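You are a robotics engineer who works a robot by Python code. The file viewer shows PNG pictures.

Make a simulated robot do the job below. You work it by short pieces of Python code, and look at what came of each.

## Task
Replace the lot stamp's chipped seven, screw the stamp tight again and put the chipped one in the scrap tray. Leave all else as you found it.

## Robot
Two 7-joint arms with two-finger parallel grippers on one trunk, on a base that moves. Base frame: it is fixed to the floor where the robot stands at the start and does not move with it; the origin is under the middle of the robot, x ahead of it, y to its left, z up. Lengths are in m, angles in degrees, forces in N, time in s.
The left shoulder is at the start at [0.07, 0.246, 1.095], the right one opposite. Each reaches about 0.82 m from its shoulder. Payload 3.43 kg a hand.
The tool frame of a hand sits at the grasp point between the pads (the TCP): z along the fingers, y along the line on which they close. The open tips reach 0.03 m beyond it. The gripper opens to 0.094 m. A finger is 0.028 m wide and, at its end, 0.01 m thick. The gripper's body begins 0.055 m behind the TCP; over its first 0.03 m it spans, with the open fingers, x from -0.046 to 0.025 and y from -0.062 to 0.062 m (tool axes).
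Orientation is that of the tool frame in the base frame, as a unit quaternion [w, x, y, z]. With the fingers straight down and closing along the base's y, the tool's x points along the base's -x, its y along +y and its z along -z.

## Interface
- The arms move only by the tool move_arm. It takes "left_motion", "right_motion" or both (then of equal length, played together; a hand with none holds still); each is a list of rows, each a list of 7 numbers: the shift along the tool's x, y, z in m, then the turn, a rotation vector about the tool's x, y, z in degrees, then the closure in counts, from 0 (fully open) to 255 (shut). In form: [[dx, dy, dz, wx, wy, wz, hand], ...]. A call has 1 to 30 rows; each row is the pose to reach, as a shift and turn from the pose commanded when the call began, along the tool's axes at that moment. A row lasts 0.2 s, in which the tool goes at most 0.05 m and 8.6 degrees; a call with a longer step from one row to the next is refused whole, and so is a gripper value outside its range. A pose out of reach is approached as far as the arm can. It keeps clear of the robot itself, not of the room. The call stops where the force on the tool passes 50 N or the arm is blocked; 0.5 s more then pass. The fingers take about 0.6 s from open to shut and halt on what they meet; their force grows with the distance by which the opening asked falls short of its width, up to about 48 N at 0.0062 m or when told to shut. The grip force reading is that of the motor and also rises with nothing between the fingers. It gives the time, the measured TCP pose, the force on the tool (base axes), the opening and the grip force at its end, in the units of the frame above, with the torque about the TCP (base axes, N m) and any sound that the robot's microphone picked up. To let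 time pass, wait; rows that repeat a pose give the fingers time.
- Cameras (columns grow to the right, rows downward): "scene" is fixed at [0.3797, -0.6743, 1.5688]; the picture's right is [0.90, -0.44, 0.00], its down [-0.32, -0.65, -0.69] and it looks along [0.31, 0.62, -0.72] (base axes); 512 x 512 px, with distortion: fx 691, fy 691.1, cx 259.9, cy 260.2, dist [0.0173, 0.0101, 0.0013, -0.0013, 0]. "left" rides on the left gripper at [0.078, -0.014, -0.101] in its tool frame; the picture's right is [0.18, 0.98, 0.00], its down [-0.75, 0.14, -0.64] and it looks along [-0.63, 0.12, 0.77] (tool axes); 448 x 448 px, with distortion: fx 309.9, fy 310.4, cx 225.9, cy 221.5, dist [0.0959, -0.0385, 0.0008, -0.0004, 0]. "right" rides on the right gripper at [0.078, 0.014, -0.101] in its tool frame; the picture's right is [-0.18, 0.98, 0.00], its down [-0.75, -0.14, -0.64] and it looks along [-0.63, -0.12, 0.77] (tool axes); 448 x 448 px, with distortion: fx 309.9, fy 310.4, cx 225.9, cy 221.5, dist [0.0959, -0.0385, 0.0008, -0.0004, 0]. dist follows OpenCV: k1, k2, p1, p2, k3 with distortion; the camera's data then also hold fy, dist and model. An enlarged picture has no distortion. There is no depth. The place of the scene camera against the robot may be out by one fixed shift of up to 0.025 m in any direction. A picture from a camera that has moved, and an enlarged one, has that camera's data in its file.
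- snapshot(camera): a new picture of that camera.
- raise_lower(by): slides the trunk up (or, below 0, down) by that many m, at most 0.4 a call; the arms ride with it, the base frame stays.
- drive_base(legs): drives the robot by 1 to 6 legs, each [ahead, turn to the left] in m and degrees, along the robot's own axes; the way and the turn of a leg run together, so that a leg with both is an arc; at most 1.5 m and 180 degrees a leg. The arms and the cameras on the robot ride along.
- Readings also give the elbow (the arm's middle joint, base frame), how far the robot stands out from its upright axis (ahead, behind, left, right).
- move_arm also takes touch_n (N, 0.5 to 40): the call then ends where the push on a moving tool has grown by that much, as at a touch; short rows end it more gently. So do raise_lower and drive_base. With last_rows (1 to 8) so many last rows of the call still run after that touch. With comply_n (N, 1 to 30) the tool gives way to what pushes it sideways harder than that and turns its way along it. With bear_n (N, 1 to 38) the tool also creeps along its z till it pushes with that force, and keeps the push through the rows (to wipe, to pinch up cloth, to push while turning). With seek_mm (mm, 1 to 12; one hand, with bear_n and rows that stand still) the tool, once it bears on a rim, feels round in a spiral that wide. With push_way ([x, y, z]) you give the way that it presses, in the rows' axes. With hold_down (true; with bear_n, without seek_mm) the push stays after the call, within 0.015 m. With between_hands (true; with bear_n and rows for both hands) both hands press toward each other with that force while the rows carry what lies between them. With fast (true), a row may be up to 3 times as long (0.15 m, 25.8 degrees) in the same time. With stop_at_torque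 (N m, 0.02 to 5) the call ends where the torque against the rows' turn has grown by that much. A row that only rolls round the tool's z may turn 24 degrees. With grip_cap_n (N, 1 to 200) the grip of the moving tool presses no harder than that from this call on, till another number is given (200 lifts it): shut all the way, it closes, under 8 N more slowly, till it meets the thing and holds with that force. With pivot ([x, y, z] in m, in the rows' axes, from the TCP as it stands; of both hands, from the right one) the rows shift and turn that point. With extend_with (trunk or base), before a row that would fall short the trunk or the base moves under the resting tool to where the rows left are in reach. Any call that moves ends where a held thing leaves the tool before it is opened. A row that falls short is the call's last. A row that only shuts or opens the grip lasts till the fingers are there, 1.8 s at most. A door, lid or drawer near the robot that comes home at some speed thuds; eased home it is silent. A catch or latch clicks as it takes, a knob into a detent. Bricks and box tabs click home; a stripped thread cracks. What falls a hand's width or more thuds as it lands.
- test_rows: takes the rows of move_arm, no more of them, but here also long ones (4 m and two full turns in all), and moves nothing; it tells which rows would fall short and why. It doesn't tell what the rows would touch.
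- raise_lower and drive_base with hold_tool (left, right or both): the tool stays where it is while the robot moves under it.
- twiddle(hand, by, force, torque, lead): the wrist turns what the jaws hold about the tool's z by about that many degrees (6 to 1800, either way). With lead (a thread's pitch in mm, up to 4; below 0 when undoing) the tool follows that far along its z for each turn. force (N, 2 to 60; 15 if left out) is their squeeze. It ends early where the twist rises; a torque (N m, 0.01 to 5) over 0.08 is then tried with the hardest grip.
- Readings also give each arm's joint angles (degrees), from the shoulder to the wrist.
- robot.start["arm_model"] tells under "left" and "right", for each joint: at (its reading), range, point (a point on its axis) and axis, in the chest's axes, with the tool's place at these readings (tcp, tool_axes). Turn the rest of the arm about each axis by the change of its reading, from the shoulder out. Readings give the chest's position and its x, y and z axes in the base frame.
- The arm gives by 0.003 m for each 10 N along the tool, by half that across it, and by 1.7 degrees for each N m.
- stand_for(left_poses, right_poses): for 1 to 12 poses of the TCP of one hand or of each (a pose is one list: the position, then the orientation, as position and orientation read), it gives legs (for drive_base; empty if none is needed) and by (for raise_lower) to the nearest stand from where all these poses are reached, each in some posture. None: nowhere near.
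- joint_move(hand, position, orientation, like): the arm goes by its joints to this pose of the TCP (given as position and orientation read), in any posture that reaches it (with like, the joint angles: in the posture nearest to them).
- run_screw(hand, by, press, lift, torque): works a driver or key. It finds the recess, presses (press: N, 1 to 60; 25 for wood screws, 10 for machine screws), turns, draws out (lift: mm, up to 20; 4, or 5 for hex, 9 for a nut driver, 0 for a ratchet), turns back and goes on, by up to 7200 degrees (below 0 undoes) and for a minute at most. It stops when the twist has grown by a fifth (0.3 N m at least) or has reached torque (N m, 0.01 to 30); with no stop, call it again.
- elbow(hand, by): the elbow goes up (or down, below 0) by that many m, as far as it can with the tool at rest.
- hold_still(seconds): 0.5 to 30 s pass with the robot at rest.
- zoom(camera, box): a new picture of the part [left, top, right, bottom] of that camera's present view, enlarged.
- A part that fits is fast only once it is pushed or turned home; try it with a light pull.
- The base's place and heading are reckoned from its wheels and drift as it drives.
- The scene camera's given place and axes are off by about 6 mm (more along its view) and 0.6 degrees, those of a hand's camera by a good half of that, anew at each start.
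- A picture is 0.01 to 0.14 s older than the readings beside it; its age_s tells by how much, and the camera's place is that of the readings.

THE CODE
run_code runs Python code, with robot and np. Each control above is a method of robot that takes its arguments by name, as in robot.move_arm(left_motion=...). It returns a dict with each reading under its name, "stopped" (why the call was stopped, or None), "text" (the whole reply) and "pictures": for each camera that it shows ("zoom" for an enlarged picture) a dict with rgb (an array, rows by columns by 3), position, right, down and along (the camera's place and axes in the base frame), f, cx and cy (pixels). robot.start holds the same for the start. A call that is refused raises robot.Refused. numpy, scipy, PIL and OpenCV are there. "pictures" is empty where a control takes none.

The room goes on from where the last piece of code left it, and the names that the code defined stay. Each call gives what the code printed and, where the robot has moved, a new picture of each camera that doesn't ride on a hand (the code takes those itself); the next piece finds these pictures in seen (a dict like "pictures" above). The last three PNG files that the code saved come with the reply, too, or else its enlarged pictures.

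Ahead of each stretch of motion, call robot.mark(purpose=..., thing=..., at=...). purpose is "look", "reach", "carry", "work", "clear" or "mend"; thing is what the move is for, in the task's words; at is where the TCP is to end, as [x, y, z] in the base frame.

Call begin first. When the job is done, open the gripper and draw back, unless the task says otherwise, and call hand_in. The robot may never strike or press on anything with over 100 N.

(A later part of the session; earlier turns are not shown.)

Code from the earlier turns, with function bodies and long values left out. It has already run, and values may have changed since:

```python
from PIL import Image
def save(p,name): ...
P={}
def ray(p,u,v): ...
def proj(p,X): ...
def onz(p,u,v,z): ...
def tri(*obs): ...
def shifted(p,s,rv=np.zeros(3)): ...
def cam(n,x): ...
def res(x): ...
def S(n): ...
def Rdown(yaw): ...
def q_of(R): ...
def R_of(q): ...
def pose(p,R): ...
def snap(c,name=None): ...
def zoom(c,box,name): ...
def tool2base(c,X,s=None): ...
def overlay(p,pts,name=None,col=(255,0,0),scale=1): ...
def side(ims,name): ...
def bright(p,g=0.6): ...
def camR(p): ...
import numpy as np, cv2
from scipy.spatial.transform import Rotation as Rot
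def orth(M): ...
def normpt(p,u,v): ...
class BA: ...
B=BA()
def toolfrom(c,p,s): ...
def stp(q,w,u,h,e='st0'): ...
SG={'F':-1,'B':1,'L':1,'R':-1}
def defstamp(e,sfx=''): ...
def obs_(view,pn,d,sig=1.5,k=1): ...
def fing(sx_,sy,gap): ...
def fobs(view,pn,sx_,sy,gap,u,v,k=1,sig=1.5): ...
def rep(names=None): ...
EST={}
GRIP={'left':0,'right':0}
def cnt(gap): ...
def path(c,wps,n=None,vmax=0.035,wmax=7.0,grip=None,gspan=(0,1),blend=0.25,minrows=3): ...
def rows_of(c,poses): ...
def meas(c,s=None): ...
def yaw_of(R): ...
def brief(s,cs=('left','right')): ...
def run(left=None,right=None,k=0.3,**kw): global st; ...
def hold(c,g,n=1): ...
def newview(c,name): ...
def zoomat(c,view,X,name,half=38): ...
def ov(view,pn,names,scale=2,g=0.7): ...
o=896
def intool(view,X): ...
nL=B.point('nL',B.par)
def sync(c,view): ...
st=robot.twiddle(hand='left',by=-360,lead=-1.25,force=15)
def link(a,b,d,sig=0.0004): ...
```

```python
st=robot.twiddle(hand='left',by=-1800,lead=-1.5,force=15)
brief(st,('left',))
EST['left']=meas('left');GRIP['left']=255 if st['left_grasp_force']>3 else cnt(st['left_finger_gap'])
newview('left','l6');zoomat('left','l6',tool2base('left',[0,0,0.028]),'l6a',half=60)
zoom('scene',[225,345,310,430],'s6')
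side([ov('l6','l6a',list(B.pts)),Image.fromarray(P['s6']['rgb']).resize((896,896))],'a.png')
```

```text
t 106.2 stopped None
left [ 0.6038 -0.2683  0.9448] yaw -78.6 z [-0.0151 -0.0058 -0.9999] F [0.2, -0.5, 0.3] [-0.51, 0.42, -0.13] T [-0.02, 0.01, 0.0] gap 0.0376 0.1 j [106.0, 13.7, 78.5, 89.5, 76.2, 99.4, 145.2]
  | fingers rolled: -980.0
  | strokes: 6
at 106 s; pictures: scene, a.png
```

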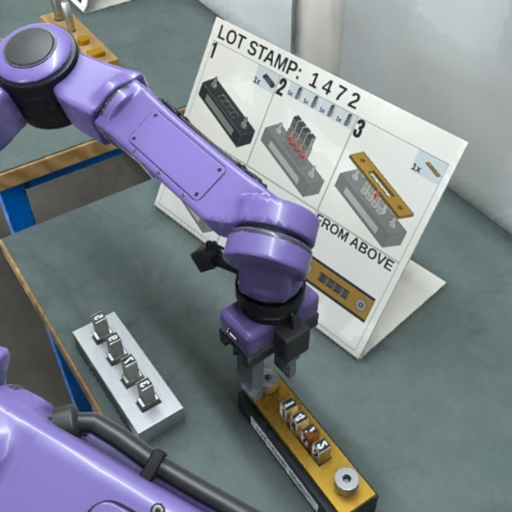

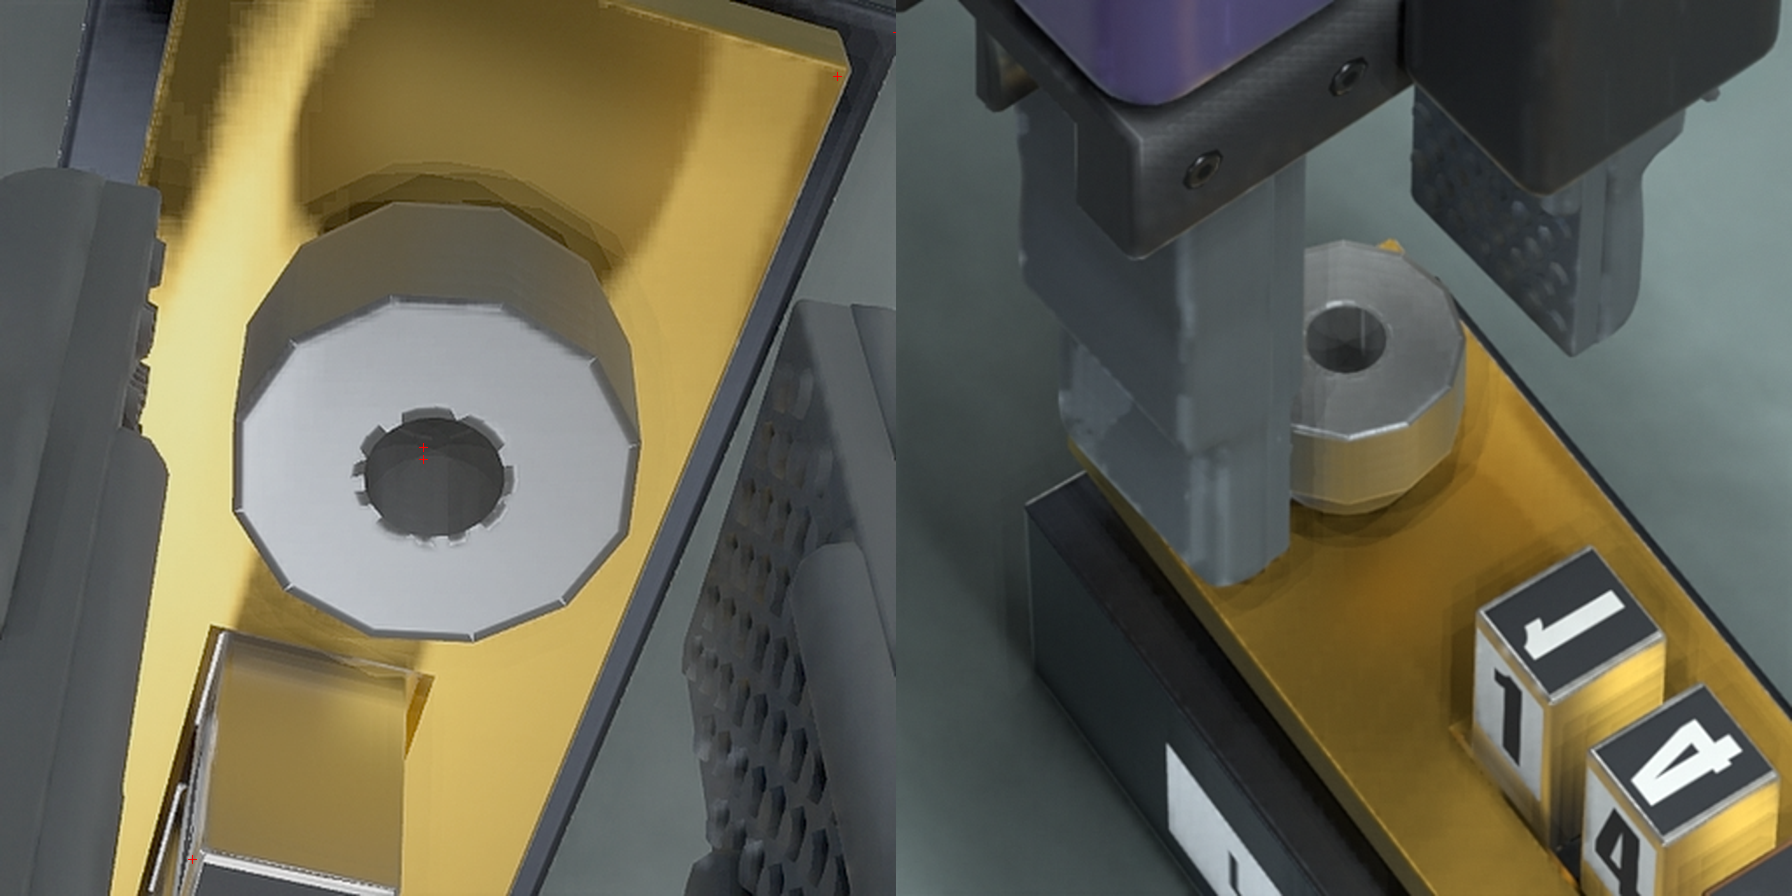

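```python
print(st['text'])
B.add('dn6',0.005);B.pts['nL6']=lambda q:B.pts['nL'](q)+[0,0,q['dn6'][0]]
obs_('l6','l6a',dict(nL6=(435,477),pBL=(849,71)),k=2);obs_('s','s6',dict(nL6=(257.4,193.4)))
B.solve();rep(['v_l6','dn5','dn6'])
print(intool('l6',B.point('nL6',B.par)))
# stud top seen in the hole at the start
for pn,vw,uv,pt in (('s_c','s',(281,326),'nR'),('s_a','s',(226,141),'nL'),('l2a','l2',(218,338),'nL')):
    X=B.point(pt,B.par);pp=B.pic(vw,P[pn])
    print(pn,[(d,proj(pp,X-[0,0,d])[0].round()) for d in (0.004,0.006,0.008,0.010,0.012)])
```

```text
t: 106.2
left_position: [0.6038, -0.2683, 0.9448]
left_orientation: [-0.004, 0.633, 0.774, -0.007]
left_contact_force: [0.2, -0.5, 0.3]
left_mean force: [-0.51, 0.42, -0.13]
left_wrist_torque: [-0.02, 0.01, 0.0]
left_finger_gap: 0.0376
left_grasp_force: 0.1
left_joint angles: [106.0, 13.7, 78.5, 89.5, 76.2, 99.4, 145.2]
left_elbow: [0.4885, 0.045, 1.1688]
right_position: [0.4928, -0.6996, 1.1198]
right_orientation: [0.0, 0.008, 1.0, 0.001]
right_contact_force: [0.5, -0.2, 0.4]
right_mean force: [0.11, 0.24, 0.0]
right_wrist_torque: [0.01, -0.02, -0.02]
right_finger_gap: 0.0939
right_grasp_force: 0.0
right_joint angles: [169.7, -10.1, -45.2, 106.5, 40.7, -87.7, -22.9]
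right_elbow: [0.2733, -0.4517, 1.3748]
trunk travel left (down, up): [-0.675, 0.165]
robot x, y, heading: [0.1322, -0.2335, -1.1]
stands out: [0.532, 0.272, 0.352, 0.52]
chest position: [0.1355, -0.2345, 1.0955]
chest axes: [[0.9999, -0.0171, -0.0002], [0.0171, 0.9999, 0.0002], [0.0002, -0.0002, 1.0]]
fingers rolled: -980.0
strokes: 6
rms 0.47 cost 35.2
v_l6 [-0.0004 -0.0005  0.0003 -0.      0.0002  0.0001] [0.0003 0.0004 0.0005 0.0015 0.0015 0.0015]
dn5 [0.0015] [0.0004]
dn6 [0.0047] [0.0005]
[ 0.0002 -0.0005  0.0245]
s_c [(0.004, array([279., 320.])), (0.006, array([278., 325.])), (0.008, array([277., 331.])), (0.01, array([276., 336.])), (0.012, array([275., 342.]))]
s_a [(0.004, array([226., 131.])), (0.006, array([226., 137.])), (0.008, array([226., 143.])), (0.01, array([226., 149.])), (0.012, array([226., 155.]))]
l2a [(0.004, array([219., 347.])), (0.006, array([218., 340.])), (0.008, array([217., 334.])), (0.01, array([216., 327.])), (0.012, array([215., 321.]))]
at 106 s; pictures: none, as the robot has not moved
```

```python
sync('left','l6')
X=B.point('nL6',B.par);yw=yaw_of(EST['left'][1])
run(left=path('left',[(X+[0,0,0.021],Rdown(yw))],n=2))
st=robot.twiddle(hand='left',by=-1800,lead=-1.25,force=15)
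brief(st,('left',))
def after_tw(c):
    EST[c]=meas(c);GRIP[c]=255 if st[c+'_grasp_force']>3 else cnt(st[c+'_finger_gap'])
after_tw('left')
newview('left','l7');zoomat('left','l7',tool2base('left',[0,0,0.028]),'l7a',half=60)
zoom('scene',[225,345,310,430],'s7')
side([ov('l7','l7a',list(B.pts)),Image.fromarray(P['s7']['rgb']).resize((896,896))],'a.png')
```

```text
left meas-plan [ 1.2725 -0.5527 -0.5676] mm [-0.0887  0.0725  0.2833]
t 107.0 stopped None
left [ 0.6037 -0.2698  0.9411] yaw -78.2 z [-0.0013 -0.0016 -1.    ] F [0.3, 0.3, -0.4] None T [0.02, -0.01, -0.02] gap 0.0376 0.0 j [106.0, 13.6, 78.2, 90.0, 75.4, 98.8, 146.1]
  | left joints allow a turn about the tool's z of: [320.0, -30.0]
t 123.2 stopped it has come off its thread and is still held
left [ 0.6026 -0.2684  0.9471] yaw -68.4 z [ 0.  0. -1.] F [0.3, 0.1, -0.2] None T [0.02, -0.02, 0.01] gap 0.0238 13.5 j [105.7, 13.9, 79.3, 90.2, 74.4, 100.4, 155.6]
  | fingers rolled: -190.0
  | strokes: 2
  | stopped: it has come off its thread and is still held
at 123 s; pictures: scene, a.png
```

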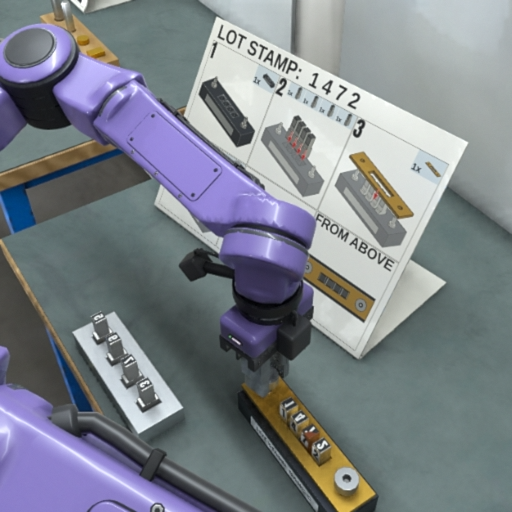

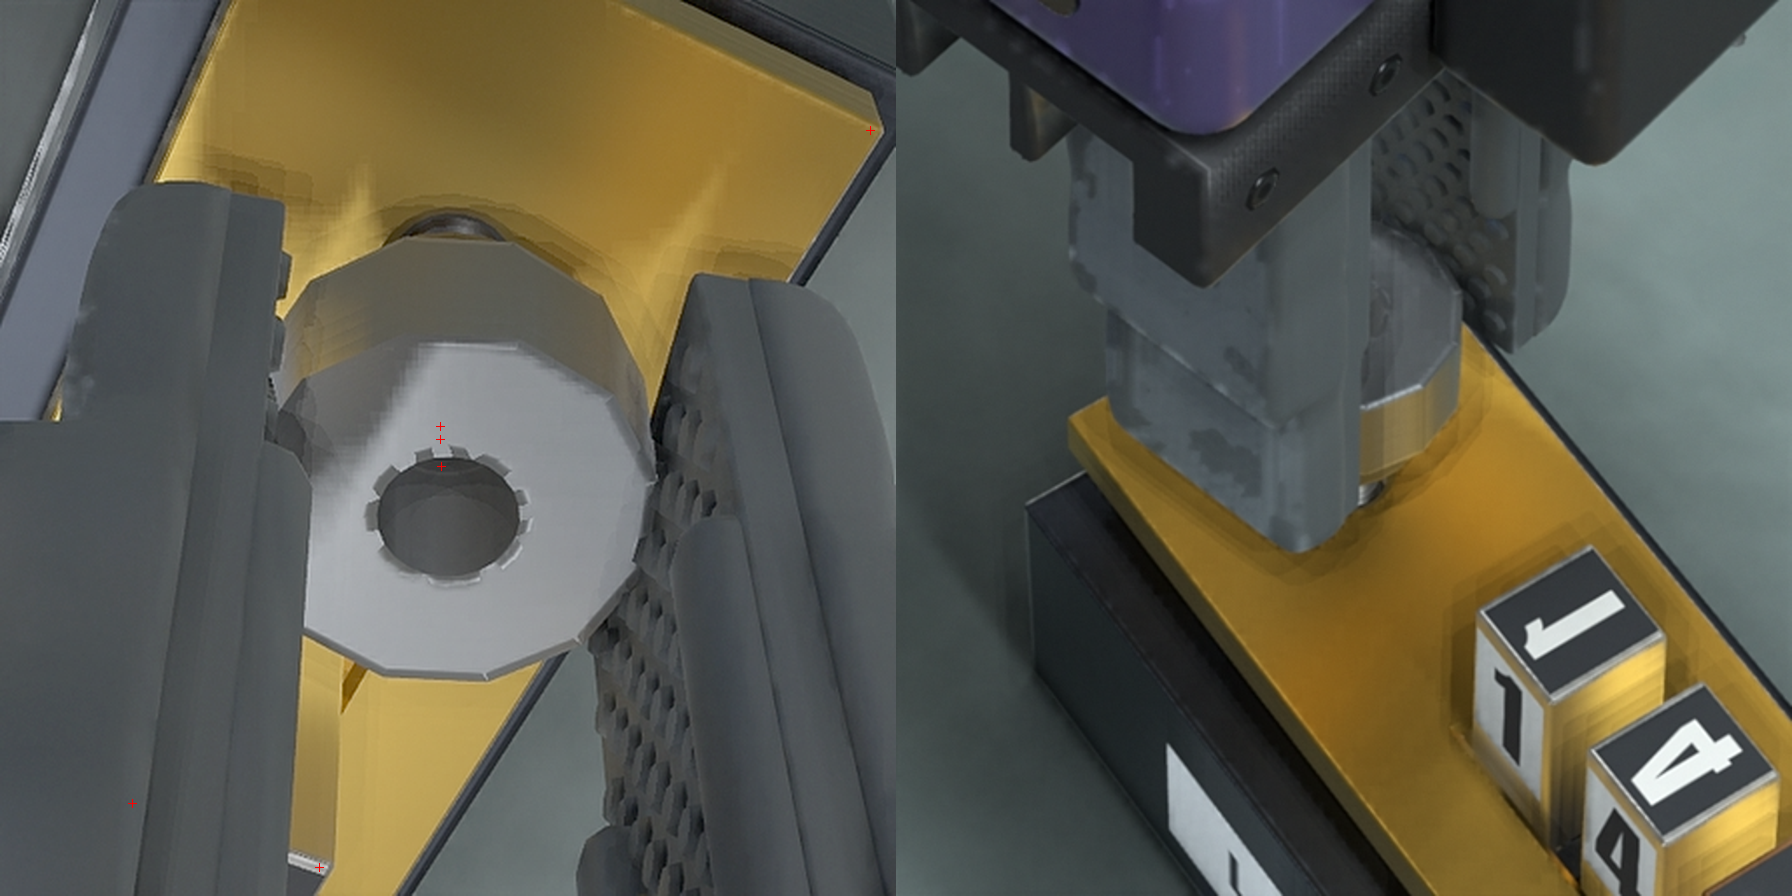

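```python
def in_tool_on(view,pn,u,v,z,k=2):
    c=B.views[view][0];t,M=B.mount(c,B.par);xy=normpt(P[pn],(u+.5)/k-.5,(v+.5)/k-.5);d=M@np.r_[xy,1];return t+d*(z-t[2])/d[2]
print('nut in tool',[in_tool_on('l7','l7a',449,516,z) for z in (0.020,0.021,0.022)])
nR=B.point('nR',B.par);nL=B.point('nL',B.par);ys=np.degrees(B.par['st0'][2]);zt=B.par['zt'][0]
vs=[(262,240),(303,243),(338,265),(356,300),(353,337),(333,366),(296,379),(256,375),(222,353),(205,317),(209,280),(231,253)]
A=[onz(B.pic('s',P['s_c']),u,v,nR[2])-nR for u,v in vs];va=np.degrees(np.angle(np.mean([np.exp(12j*np.arctan2(a[1],a[0])) for a in A])))/12
print('vertex angle',va,nR)
yawR=va-15
pL,RL=EST['left'];yl=yaw_of(RL);print(yl)
spotL=np.array([0.585,-0.185]);RLs=Rdown(ys-90)
robot.mark(purpose='carry',thing='left thumb nut to the bench',at=[0.585,-0.185,0.892])
up=path('left',[(np.r_[pL[:2],0.967],RL)],n=3)
keep=EST['left'];EST['left']=up[-1][:2]
rest=path('left',[(np.r_[0.592,-0.215,0.965],RLs),(np.r_[spotL,0.945],RLs),(np.r_[spotL,0.898],RLs)],n=11);EST['left']=keep
rp=path('right',[(np.array([0.60,-0.46,1.0]),Rdown(yawR)),(nR+[0,0,0.042],Rdown(yawR))],n=14,grip=cnt(0.036))
print(robot.test_rows(left_motion=rows_of('left',up+rest),right_motion=rows_of('right',rp))['text'])
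run(left=up+rest,right=rp)
```

```text
nut in tool [array([-0.0001, -0.0001,  0.02  ]), array([-0.0007,  0.0001,  0.021 ]), array([-0.0014,  0.0002,  0.022 ])]
vertex angle 10.175386125613597 [ 0.6193 -0.4121  0.9159]
-68.39728722492103
every row is in reach
left meas-plan [-0.1 -1.3  1.8] mm [-0.0095  0.1617  0.2379]
right meas-plan [ 2.1122  2.7657 -1.4417] mm [ 0.1145 -0.0048  0.0098]
t 126.6 stopped None
left [ 0.5849 -0.1863  0.8998] yaw -83.0 z [-0.0028 -0.0002 -1.    ] F [0.5, 0.0, -0.6] None T [-0.02, 0.01, 0.02] gap 0.023 46.7 j [103.7, 29.7, 74.6, 106.0, 71.2, 94.2, 143.3]
right [ 0.6214 -0.4093  0.9565] yaw -4.8 z [ 0.0001  0.002  -1.    ] F [-0.1, -0.8, 0.2] None T [0.0, 0.01, 0.03] gap 0.036 0.0 j [155.3, -11.5, 5.5, 104.8, 26.2, -58.1, 22.4]
  | left joints allow a turn about the tool's z of: [310.0, -30.0]
  | right joints allow a turn about the tool's z of: [30.0, -300.0]
at 127 s; pictures: scene
```

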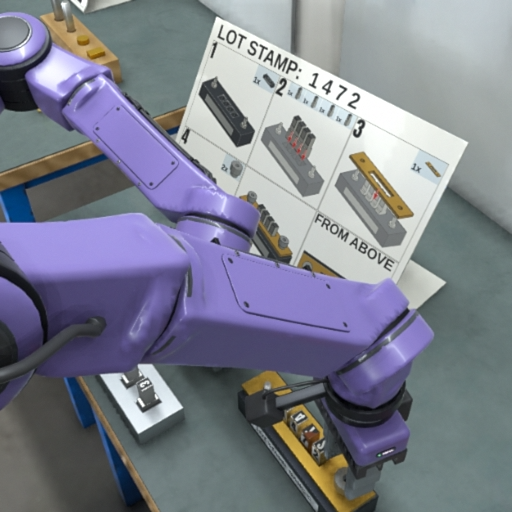

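```python
pL,RL=EST['left']
z0=pL[2]
run(left=[(pL-[0,0,d],RL,255) for d in (0.003,0.005,0.006,0.007,0.008,0.009,0.010,0.011,0.012)],touch_n=2.5)
newview('left','l8');zoomat('left','l8',tool2base('left',[0,0,0.028]),'l8a',half=60)
newview('right','r3');zoomat('right','r3',nR+[0,0,0.005],'r3a',half=60)
save(P['r3'],'r3.png')
side([ov('l8','l8a',list(B.pts)),ov('r3','r3a',list(B.pts))],'a.png')
```

```text
left meas-plan [ 0.33 -2.21  2.86] mm [-0.0067  0.1132  0.1666]
t 128.5 stopped stopped in row 7 (left hand): the force on the tool changed by as much as was asked; the commanded pose now lies on the row's line, as far along as the tool got
left [ 0.5853 -0.1876  0.8894] yaw -83.0 z [-0.0028 -0.0002 -1.    ] F [-1.0, -0.3, 0.5] None T [0.02, 0.06, 0.02] gap 0.023 46.5 j [102.7, 29.5, 74.1, 105.9, 70.6, 93.2, 143.9]
  | left joints allow a turn about the tool's z of: [310.0, -30.0]
  | stopped in row 7 (left hand): the force on the tool changed by as much as was asked; the commanded pose now lies on the row's line, as far along as the tool got
at 128 s; pictures: scene, r3.png, a.png
```

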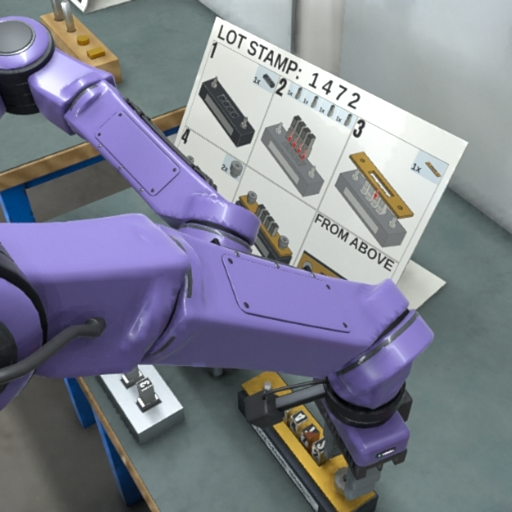

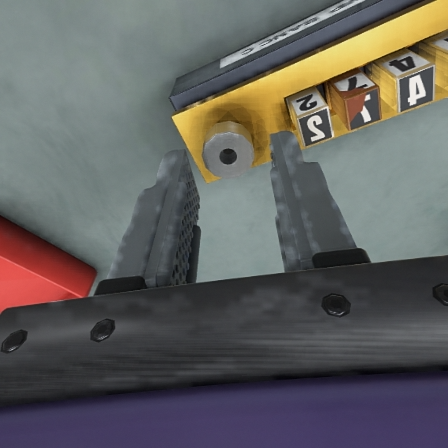

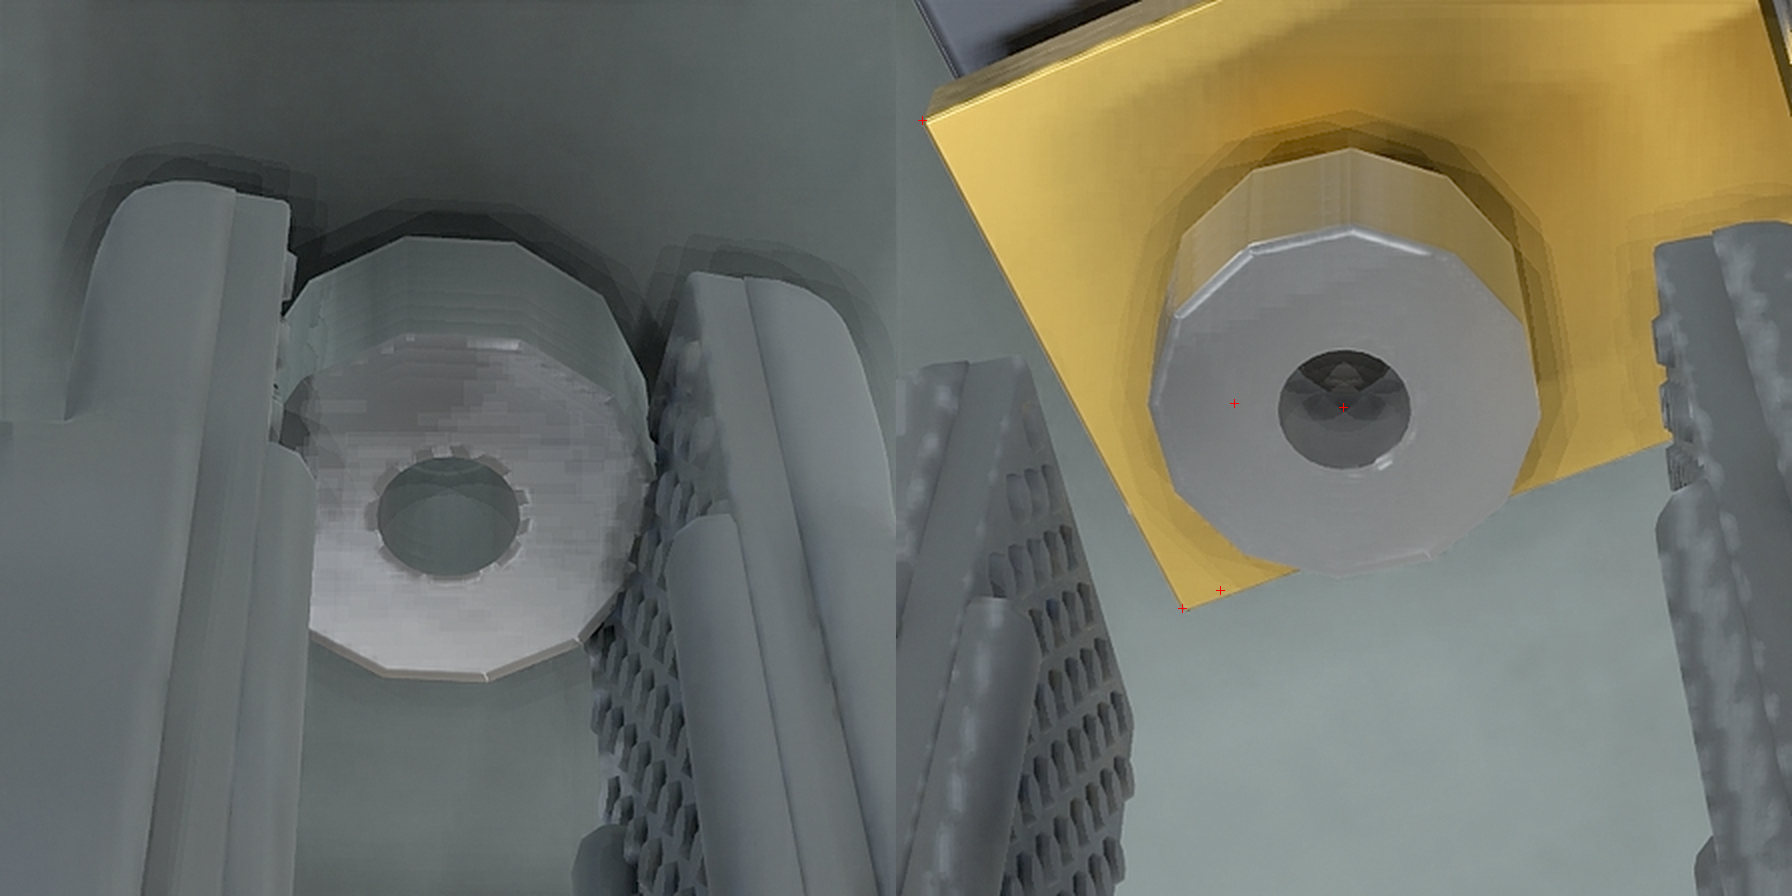

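```python
setL=EST['left']
zoom('right',[280,35,440,195],'r3b');zoom('right',[150,60,250,160],'r3c')
side([ov('r3','r3b',list(B.pts)),ov('r3','r3c',list(B.pts))],'a.png')
```

```text
at 128 s; pictures: a.png
```

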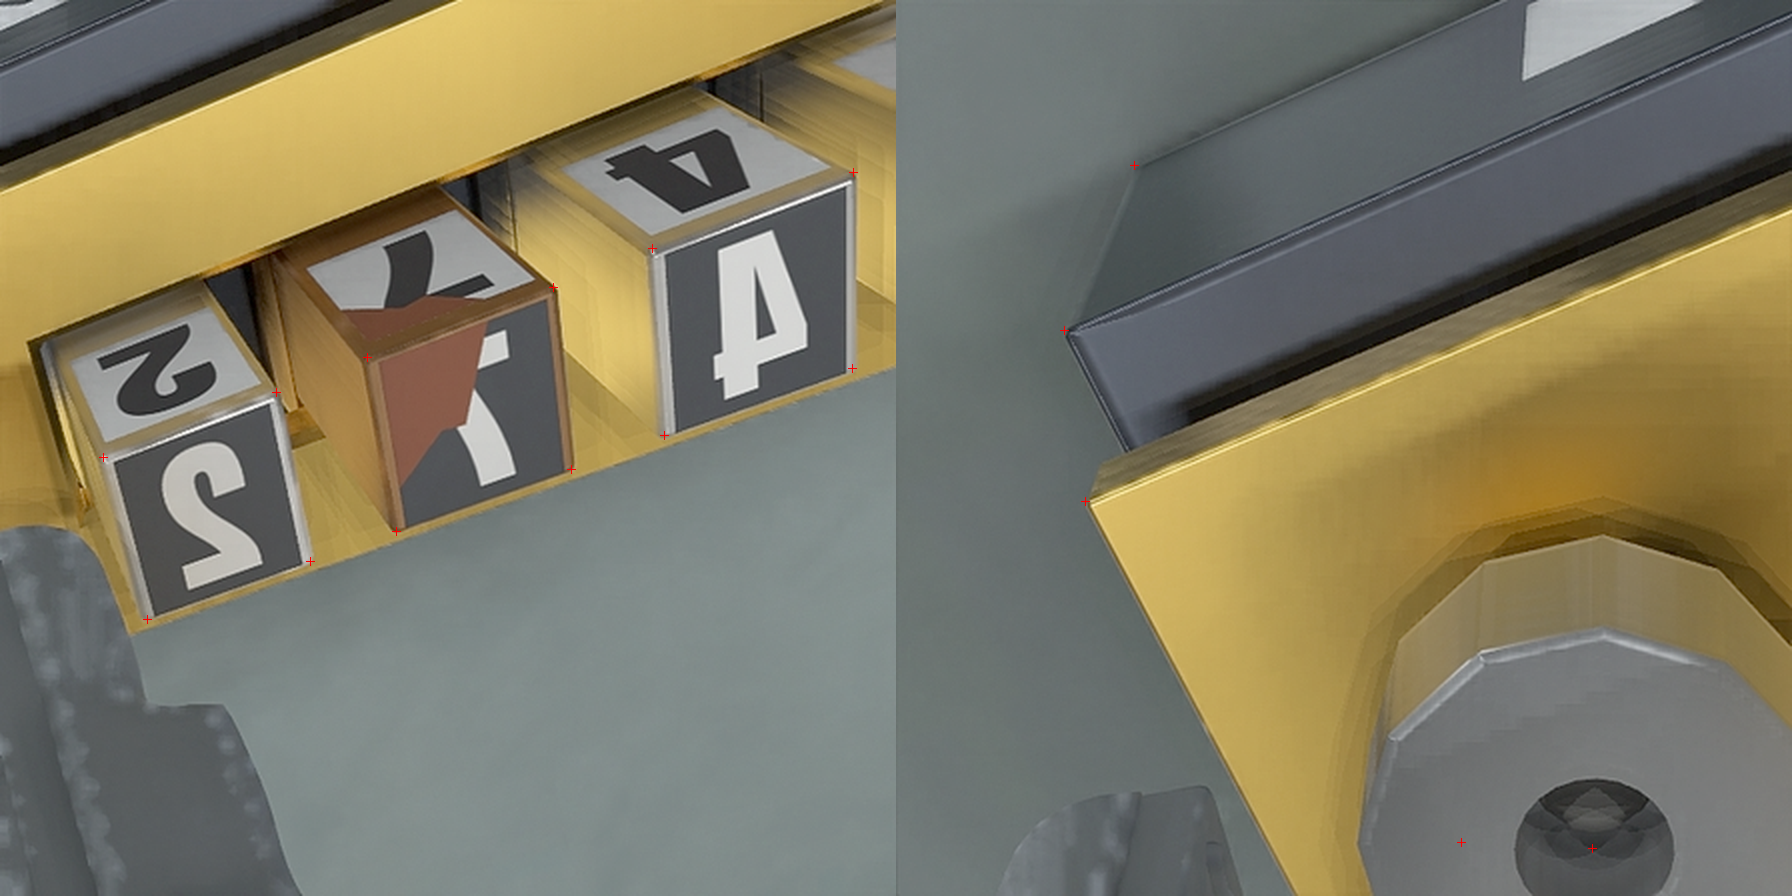

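```python
obs_('r3','r3a',dict(nR=(1345-o,409),pFR=(926-o,123),pBR=(1186-o,611)),k=2)
obs_('r3','r3c',dict(bbFR=(1137-o,167),btFR=(1067-o,332)),k=2)
obs_('r3','r3b',dict(t2FR=(105,460),t2FL=(277,394),t2BR=(147,620),t2BL=(311,562),t7FR=(366,361),t7FL=(555,289),t7BR=(397,532),t7BL=(573,469),t4FR=(652,253),t4FL=(855,175),t4BR=(664,437),t4BL=(855,370)),k=2)
fobs('r3','r3a',1,-1,.036,1024-o,353,k=2);fobs('r3','r3a',-1,-1,.036,1134-o,715,k=2);fobs('r3','r3a',1,1,.036,1655-o,244,k=2)
B.solve();rep(['he_right','v_r3','zt','st0'])
nR=B.point('nR',B.par);print(intool('r3',nR));sync('right','r3')
gR=nR+[0,0,0.0205];Rg=Rdown(yawR)
robot.mark(purpose='reach',thing='right thumb nut of the stamp',at=list(gR))
rp=path('right',[(np.r_[gR[:2],gR[2]+0.014],Rg),(gR,Rg)],n=4)+[(gR,Rg,255)]*4
pL,RL=EST['left']
lp=[(pL,RL,cnt(0.03)),(pL,RL,cnt(0.045))];GRIP['left']=cnt(0.045)
lp+=path('left',[(pL+[0,0,0.025],RL),(pL+[0,0,0.065],RL)],n=6,grip=cnt(0.058))
run(left=lp,right=rp,grip_cap_n=20)
newview('right','r4');zoomat('right','r4',nR,'r4a',half=60)
newview('left','l9');save(P['l9'],'l9.png')
side([ov('r4','r4a',list(B.pts))],'a.png')
```

```text
rms 0.48 cost 40.1
he_right [-0.0048 -0.0026  0.0039  0.0041  0.0011  0.0012] [0.0004 0.0004 0.0006 0.0024 0.0028 0.0017]
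v_r3 [-0.0001 -0.0001  0.     -0.0001  0.     -0.0001] [0.0003 0.0004 0.0004 0.0014 0.0014 0.0013]
zt [0.8507] [0.0008]
st0 [ 0.6109 -0.3406  0.118 ] [0.0003 0.0003 0.0016]
[ 0.0008 -0.0017  0.041 ]
left meas-plan [-1.2  2.1 -0.9] mm [-0.0759 -0.0858  0.0001]
right meas-plan [ 0.7098 -0.5282 -1.2516] mm [0.1193 0.1097 0.0098]
t 130.5 stopped None
left [ 0.5841 -0.1855  0.9535] yaw -83.0 z [-0.0013 -0.0015 -1.    ] F [-0.2, -0.4, -0.4] None T [-0.01, -0.01, 0.03] gap 0.0582 0.2 j [109.4, 30.3, 77.3, 105.6, 74.9, 99.9, 139.6]
right [ 0.6201 -0.4126  0.9352] yaw -4.8 z [-0.0019  0.0021 -1.    ] F [0.0, -0.4, 0.7] None T [0.0, -0.02, -0.05] gap 0.024 16.7 j [152.8, -10.5, 5.9, 105.5, 23.5, -54.3, 22.1]
  | left joints allow a turn about the tool's z of: [310.0, -30.0]
  | right joints allow a turn about the tool's z of: [30.0, -260.0]
at 131 s; pictures: scene, l9.png, a.png
```

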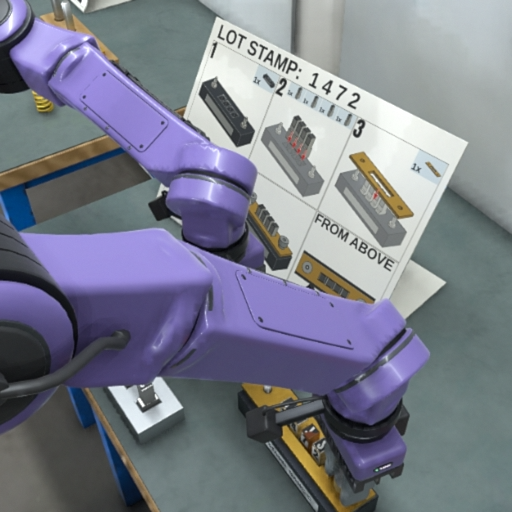

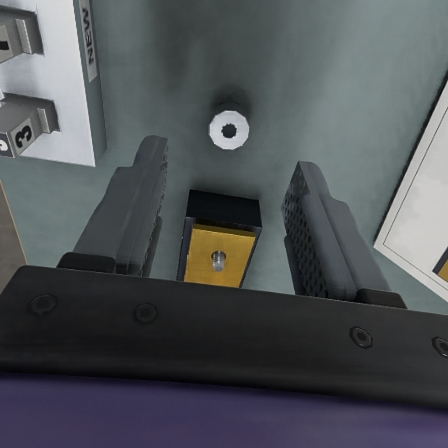

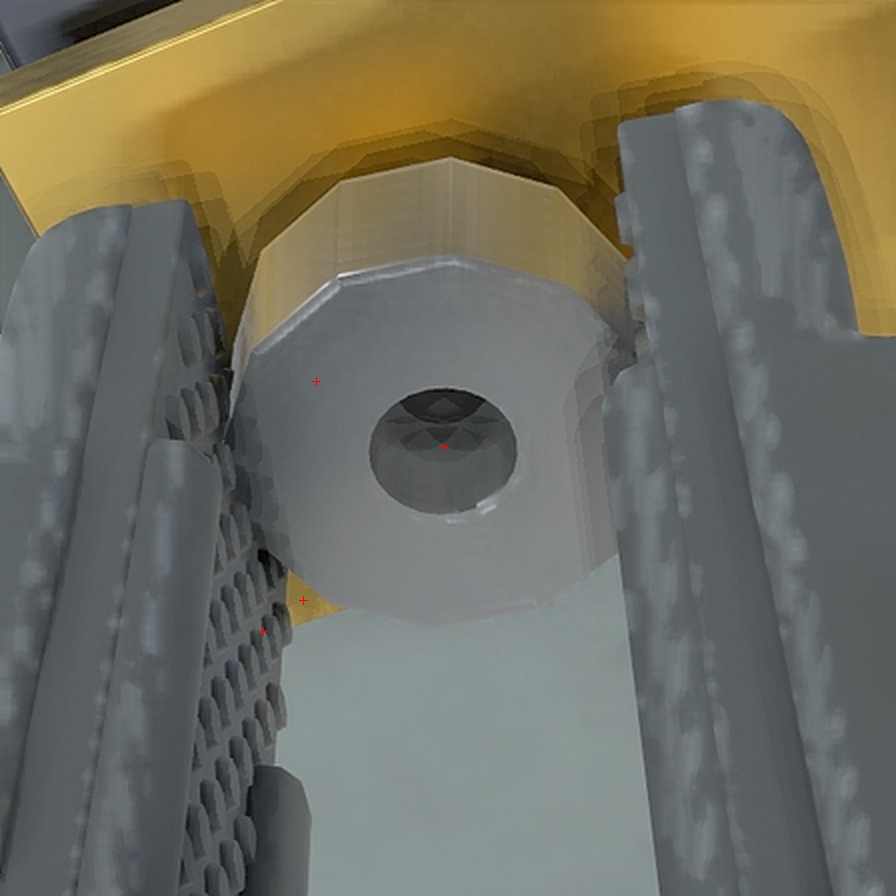

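```python
robot.mark(purpose='work',thing='right thumb nut: unscrew',at=list(gR))
p0,R0=EST['right']
ps=[(p0,R0,255)]+[(p0,R0*Rot.from_euler('z',-a,degrees=True),255) for a in (0.5,1,1.5,2)]
run(right=ps,grip_cap_n=200,stop_at_torque=0.9,k=0)
```

```text
right meas-plan [ 0.5969 -0.3697 -0.8761] mm [ 0.0815  0.0788 -0.0425]
t 132.3 stopped None
right [ 0.6202 -0.4126  0.9352] yaw -2.9 z [-0.0019  0.002  -1.    ] F [-1.0, 0.4, -1.7] None T [0.01, -0.04, -0.04] gap 0.0233 43.7 j [152.8, -10.1, 6.2, 105.5, 22.9, -54.2, 20.7]
  | right joints allow a turn about the tool's z of: [30.0, -260.0]
at 132 s; pictures: scene
```

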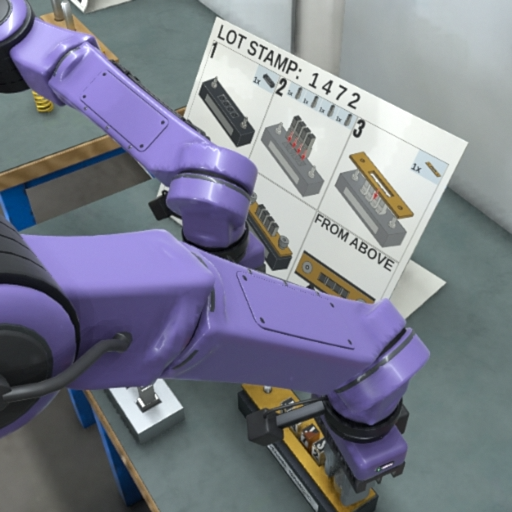

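```python
p0,R0=EST['right']
ps=[(p0,R0*Rot.from_euler('z',-a,degrees=True),255) for a in (2,4,7,11,16,22,28)]
run(right=ps,stop_at_torque=0.12,k=0)
if not st['stopped']:
    st=robot.twiddle(hand='right',by=-900,lead=-1.25,force=15)
    brief(st,('right',));after_tw('right')
newview('right','r5');zoomat('right','r5',tool2base('right',[0,0,0.028]),'r5a',half=60);save(P['r5'],'r5.png')
side([ov('r5','r5a',list(B.pts))],'a.png')
```

```text
right meas-plan [ 0.5969 -0.3697 -0.7761] mm [-0.0857  0.1907  0.1155]
t 134.2 stopped None
right [ 0.6202 -0.4126  0.9353] yaw 25.3 z [-0.0039 -0.0009 -1.    ] F [-2.0, 1.5, -1.1] None T [0.0, -0.03, 0.0] gap 0.0233 43.6 j [151.9, -4.1, 10.1, 105.5, 12.5, -54.0, 0.1]
  | right joints allow a turn about the tool's z of: [60.0, -270.0]
t 197.2 stopped None
right [ 0.6196 -0.4116  0.9386] yaw -155.0 z [-0.003  -0.0048 -1.    ] F [0.2, 0.7, 0.1] [-0.19, 0.14, 0.01] T [0.01, 0.0, 0.02] gap 0.0377 0.1 j [105.8, 45.9, 77.4, 105.2, -46.9, -104.4, -115.1]
  | fingers rolled: -900.0
  | strokes: 6
at 197 s; pictures: scene, r5.png, a.png
```

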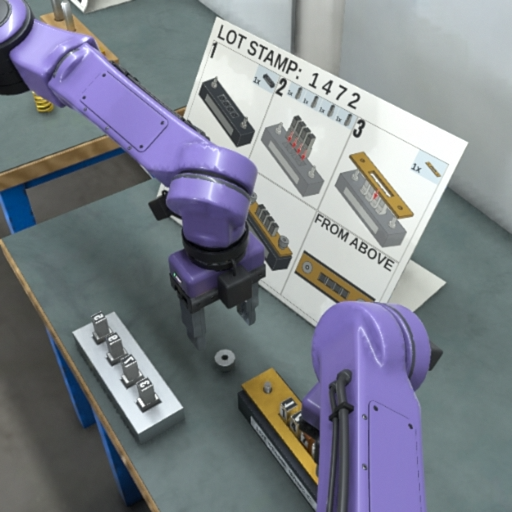

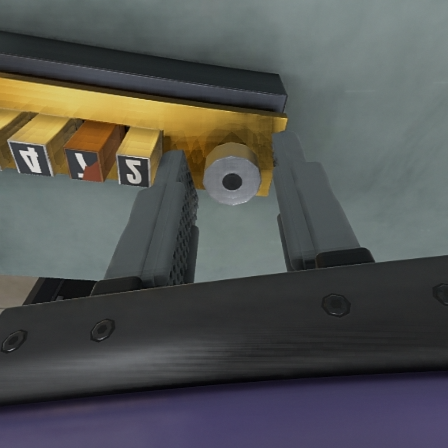

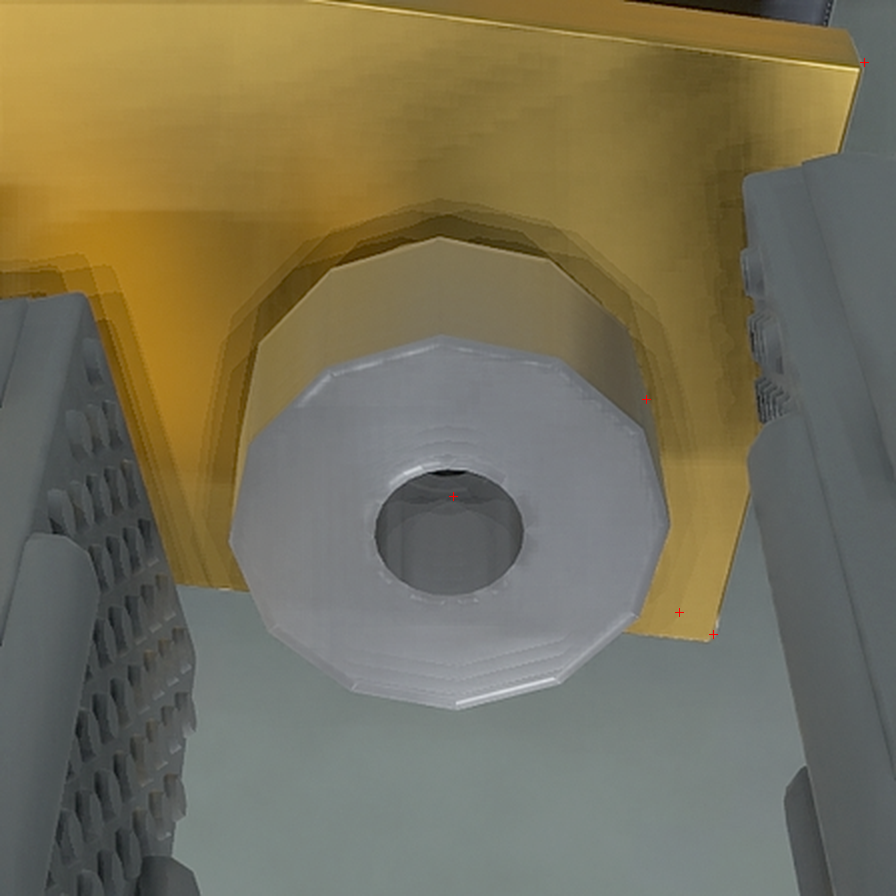

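```python
zoom('right',[0,70,165,235],'r5b');zoom('right',[215,50,315,150],'r5c')
side([ov('r5','r5b',list(B.pts)),ov('r5','r5c',list(B.pts))],'a.png')
zoom('scene',[205,335,290,420],'s9');zoom('left',[180,190,260,290],'l9a');zoom('left',[190,90,270,170],'l9b')
side([ov('s','s9',list(B.pts),scale=1),ov('l9','l9a',list(B.pts),scale=1),ov('l9','l9b',list(B.pts),scale=1)],'b.png')
```

```text
at 197 s; pictures: a.png, b.png
```

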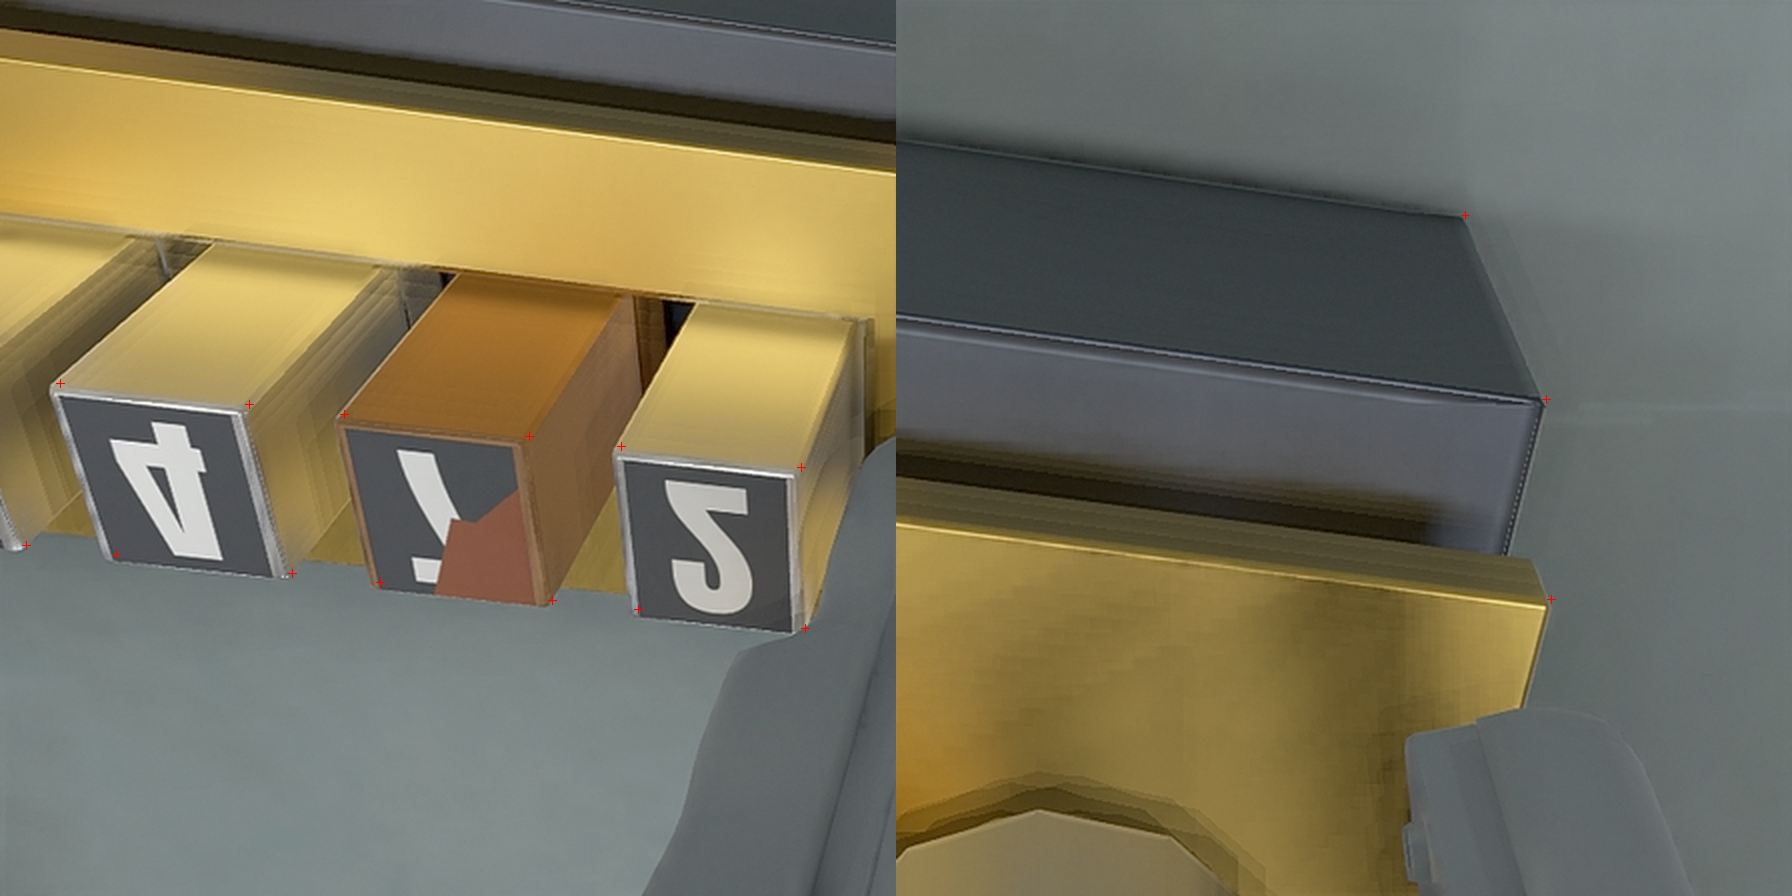

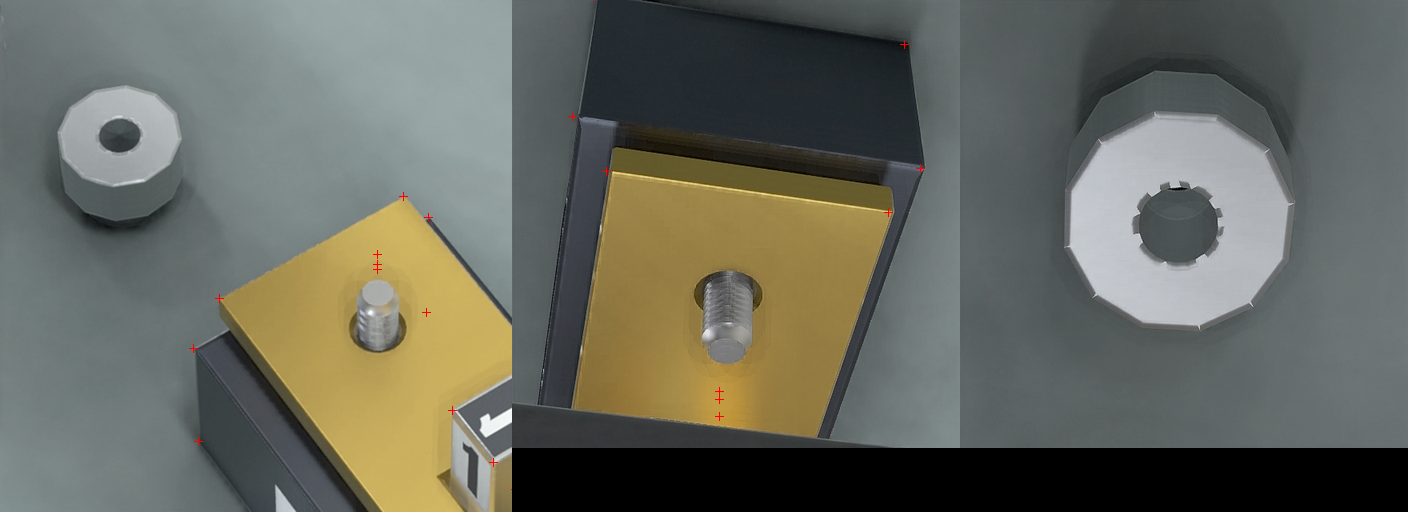

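```python
B.add('dn5r',0.003);B.pts['nR5']=lambda q:B.pts['nR'](q)+[0,0,q['dn5r'][0]]
obs_('r5','r5a',dict(nR5=(449,533),pFR=(711,642)),k=2);obs_('r4','r4a',dict(nR=(443,451)),k=2)
obs_('r5','r5b',dict(t4BL=(52,390),t4BR=(245,410),t4FL=(108,561),t4FR=(288,579),t7BL=(339,420),t7BR=(526,441),t7FL=(375,588),t7FR=(548,606),t2BL=(616,453),t2BR=(796,473),t2FL=(634,616),t2FR=(801,634)),k=2)
obs_('r5','r5c',dict(bbBR=(1464-o,217),btBR=(1542-o,402),pBR=(1547-o,606)),k=2)
link('r4','r5',[0,0,0.0031],0.0006)
obs_('l9','l9a',dict(btFL=(579-512,118),btBL=(923-512,169),bbBL=(907-512,45),pFL=(611-512,171),pBL=(892-512,213)))
B.add('nutLb',[0.585,-0.187,0.87]);obs_('l9','l9b',dict(nutLb=(218,225)));obs_('s','s9',dict(nutLb=(120,135)))
B.add('Hs',0.058)
for s_ in 'LR': B.pts['stud'+s_]=lambda q,s_=s_:stp(q,0,SG[s_]*q['Ln'][0],q['Hs'][0])
obs_('l9','l9a',dict(studL=(215,350)));obs_('s','s9',dict(studL=(377,293)))
B.solve();rep(['he_right','he_left','zt','st0','nutLb','Hs','Hp','Hn','Ht','dn5r'])
print(intool('r5',B.point('nR5',B.par)),intool('r4',B.point('nR',B.par)))
st=robot.twiddle(hand='right',by=-900,lead=-1.25,force=15)
brief(st,('right',));after_tw('right')
newview('right','r6');zoomat('right','r6',tool2base('right',[0,0,0.028]),'r6a',half=60)
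side([ov('r6','r6a',list(B.pts))],'a.png')
```

```text
rms 0.47 cost 46.1
he_right [-0.0048 -0.0025  0.0041  0.0043  0.      0.0016] [0.0003 0.0003 0.0006 0.0018 0.0023 0.0015]
he_left [-0.0008 -0.0019  0.0026  0.0001 -0.0004  0.0009] [0.0004 0.0003 0.0006 0.0015 0.0023 0.0014]
zt [0.8508] [0.0007]
st0 [ 0.611  -0.3406  0.118 ] [0.0002 0.0002 0.0014]
nutLb [ 0.5846 -0.1874  0.8702] [0.0003 0.0004 0.0008]
Hs [0.0571] [0.0004]
Hp [0.0453] [0.0003]
Hn [0.0652] [0.0004]
Ht [0.0692] [0.0004]
dn5r [0.0034] [0.0004]
[ 0.     -0.      0.0187] [0.0001 0.     0.0194]
t 254.3 stopped it has come off its thread and is still held
right [ 0.6207 -0.4116  0.9464] yaw -85.2 z [ 0.0005 -0.0113 -0.9999] F [-0.4, 1.3, -0.7] None T [0.01, -0.01, -0.01] gap 0.0237 12.1 j [85.6, 45.4, 103.3, 104.8, -46.1, -126.2, -172.3]
  | fingers rolled: -790.0
  | strokes: 5
  | stopped: it has come off its thread and is still held
at 254 s; pictures: scene, a.png
```

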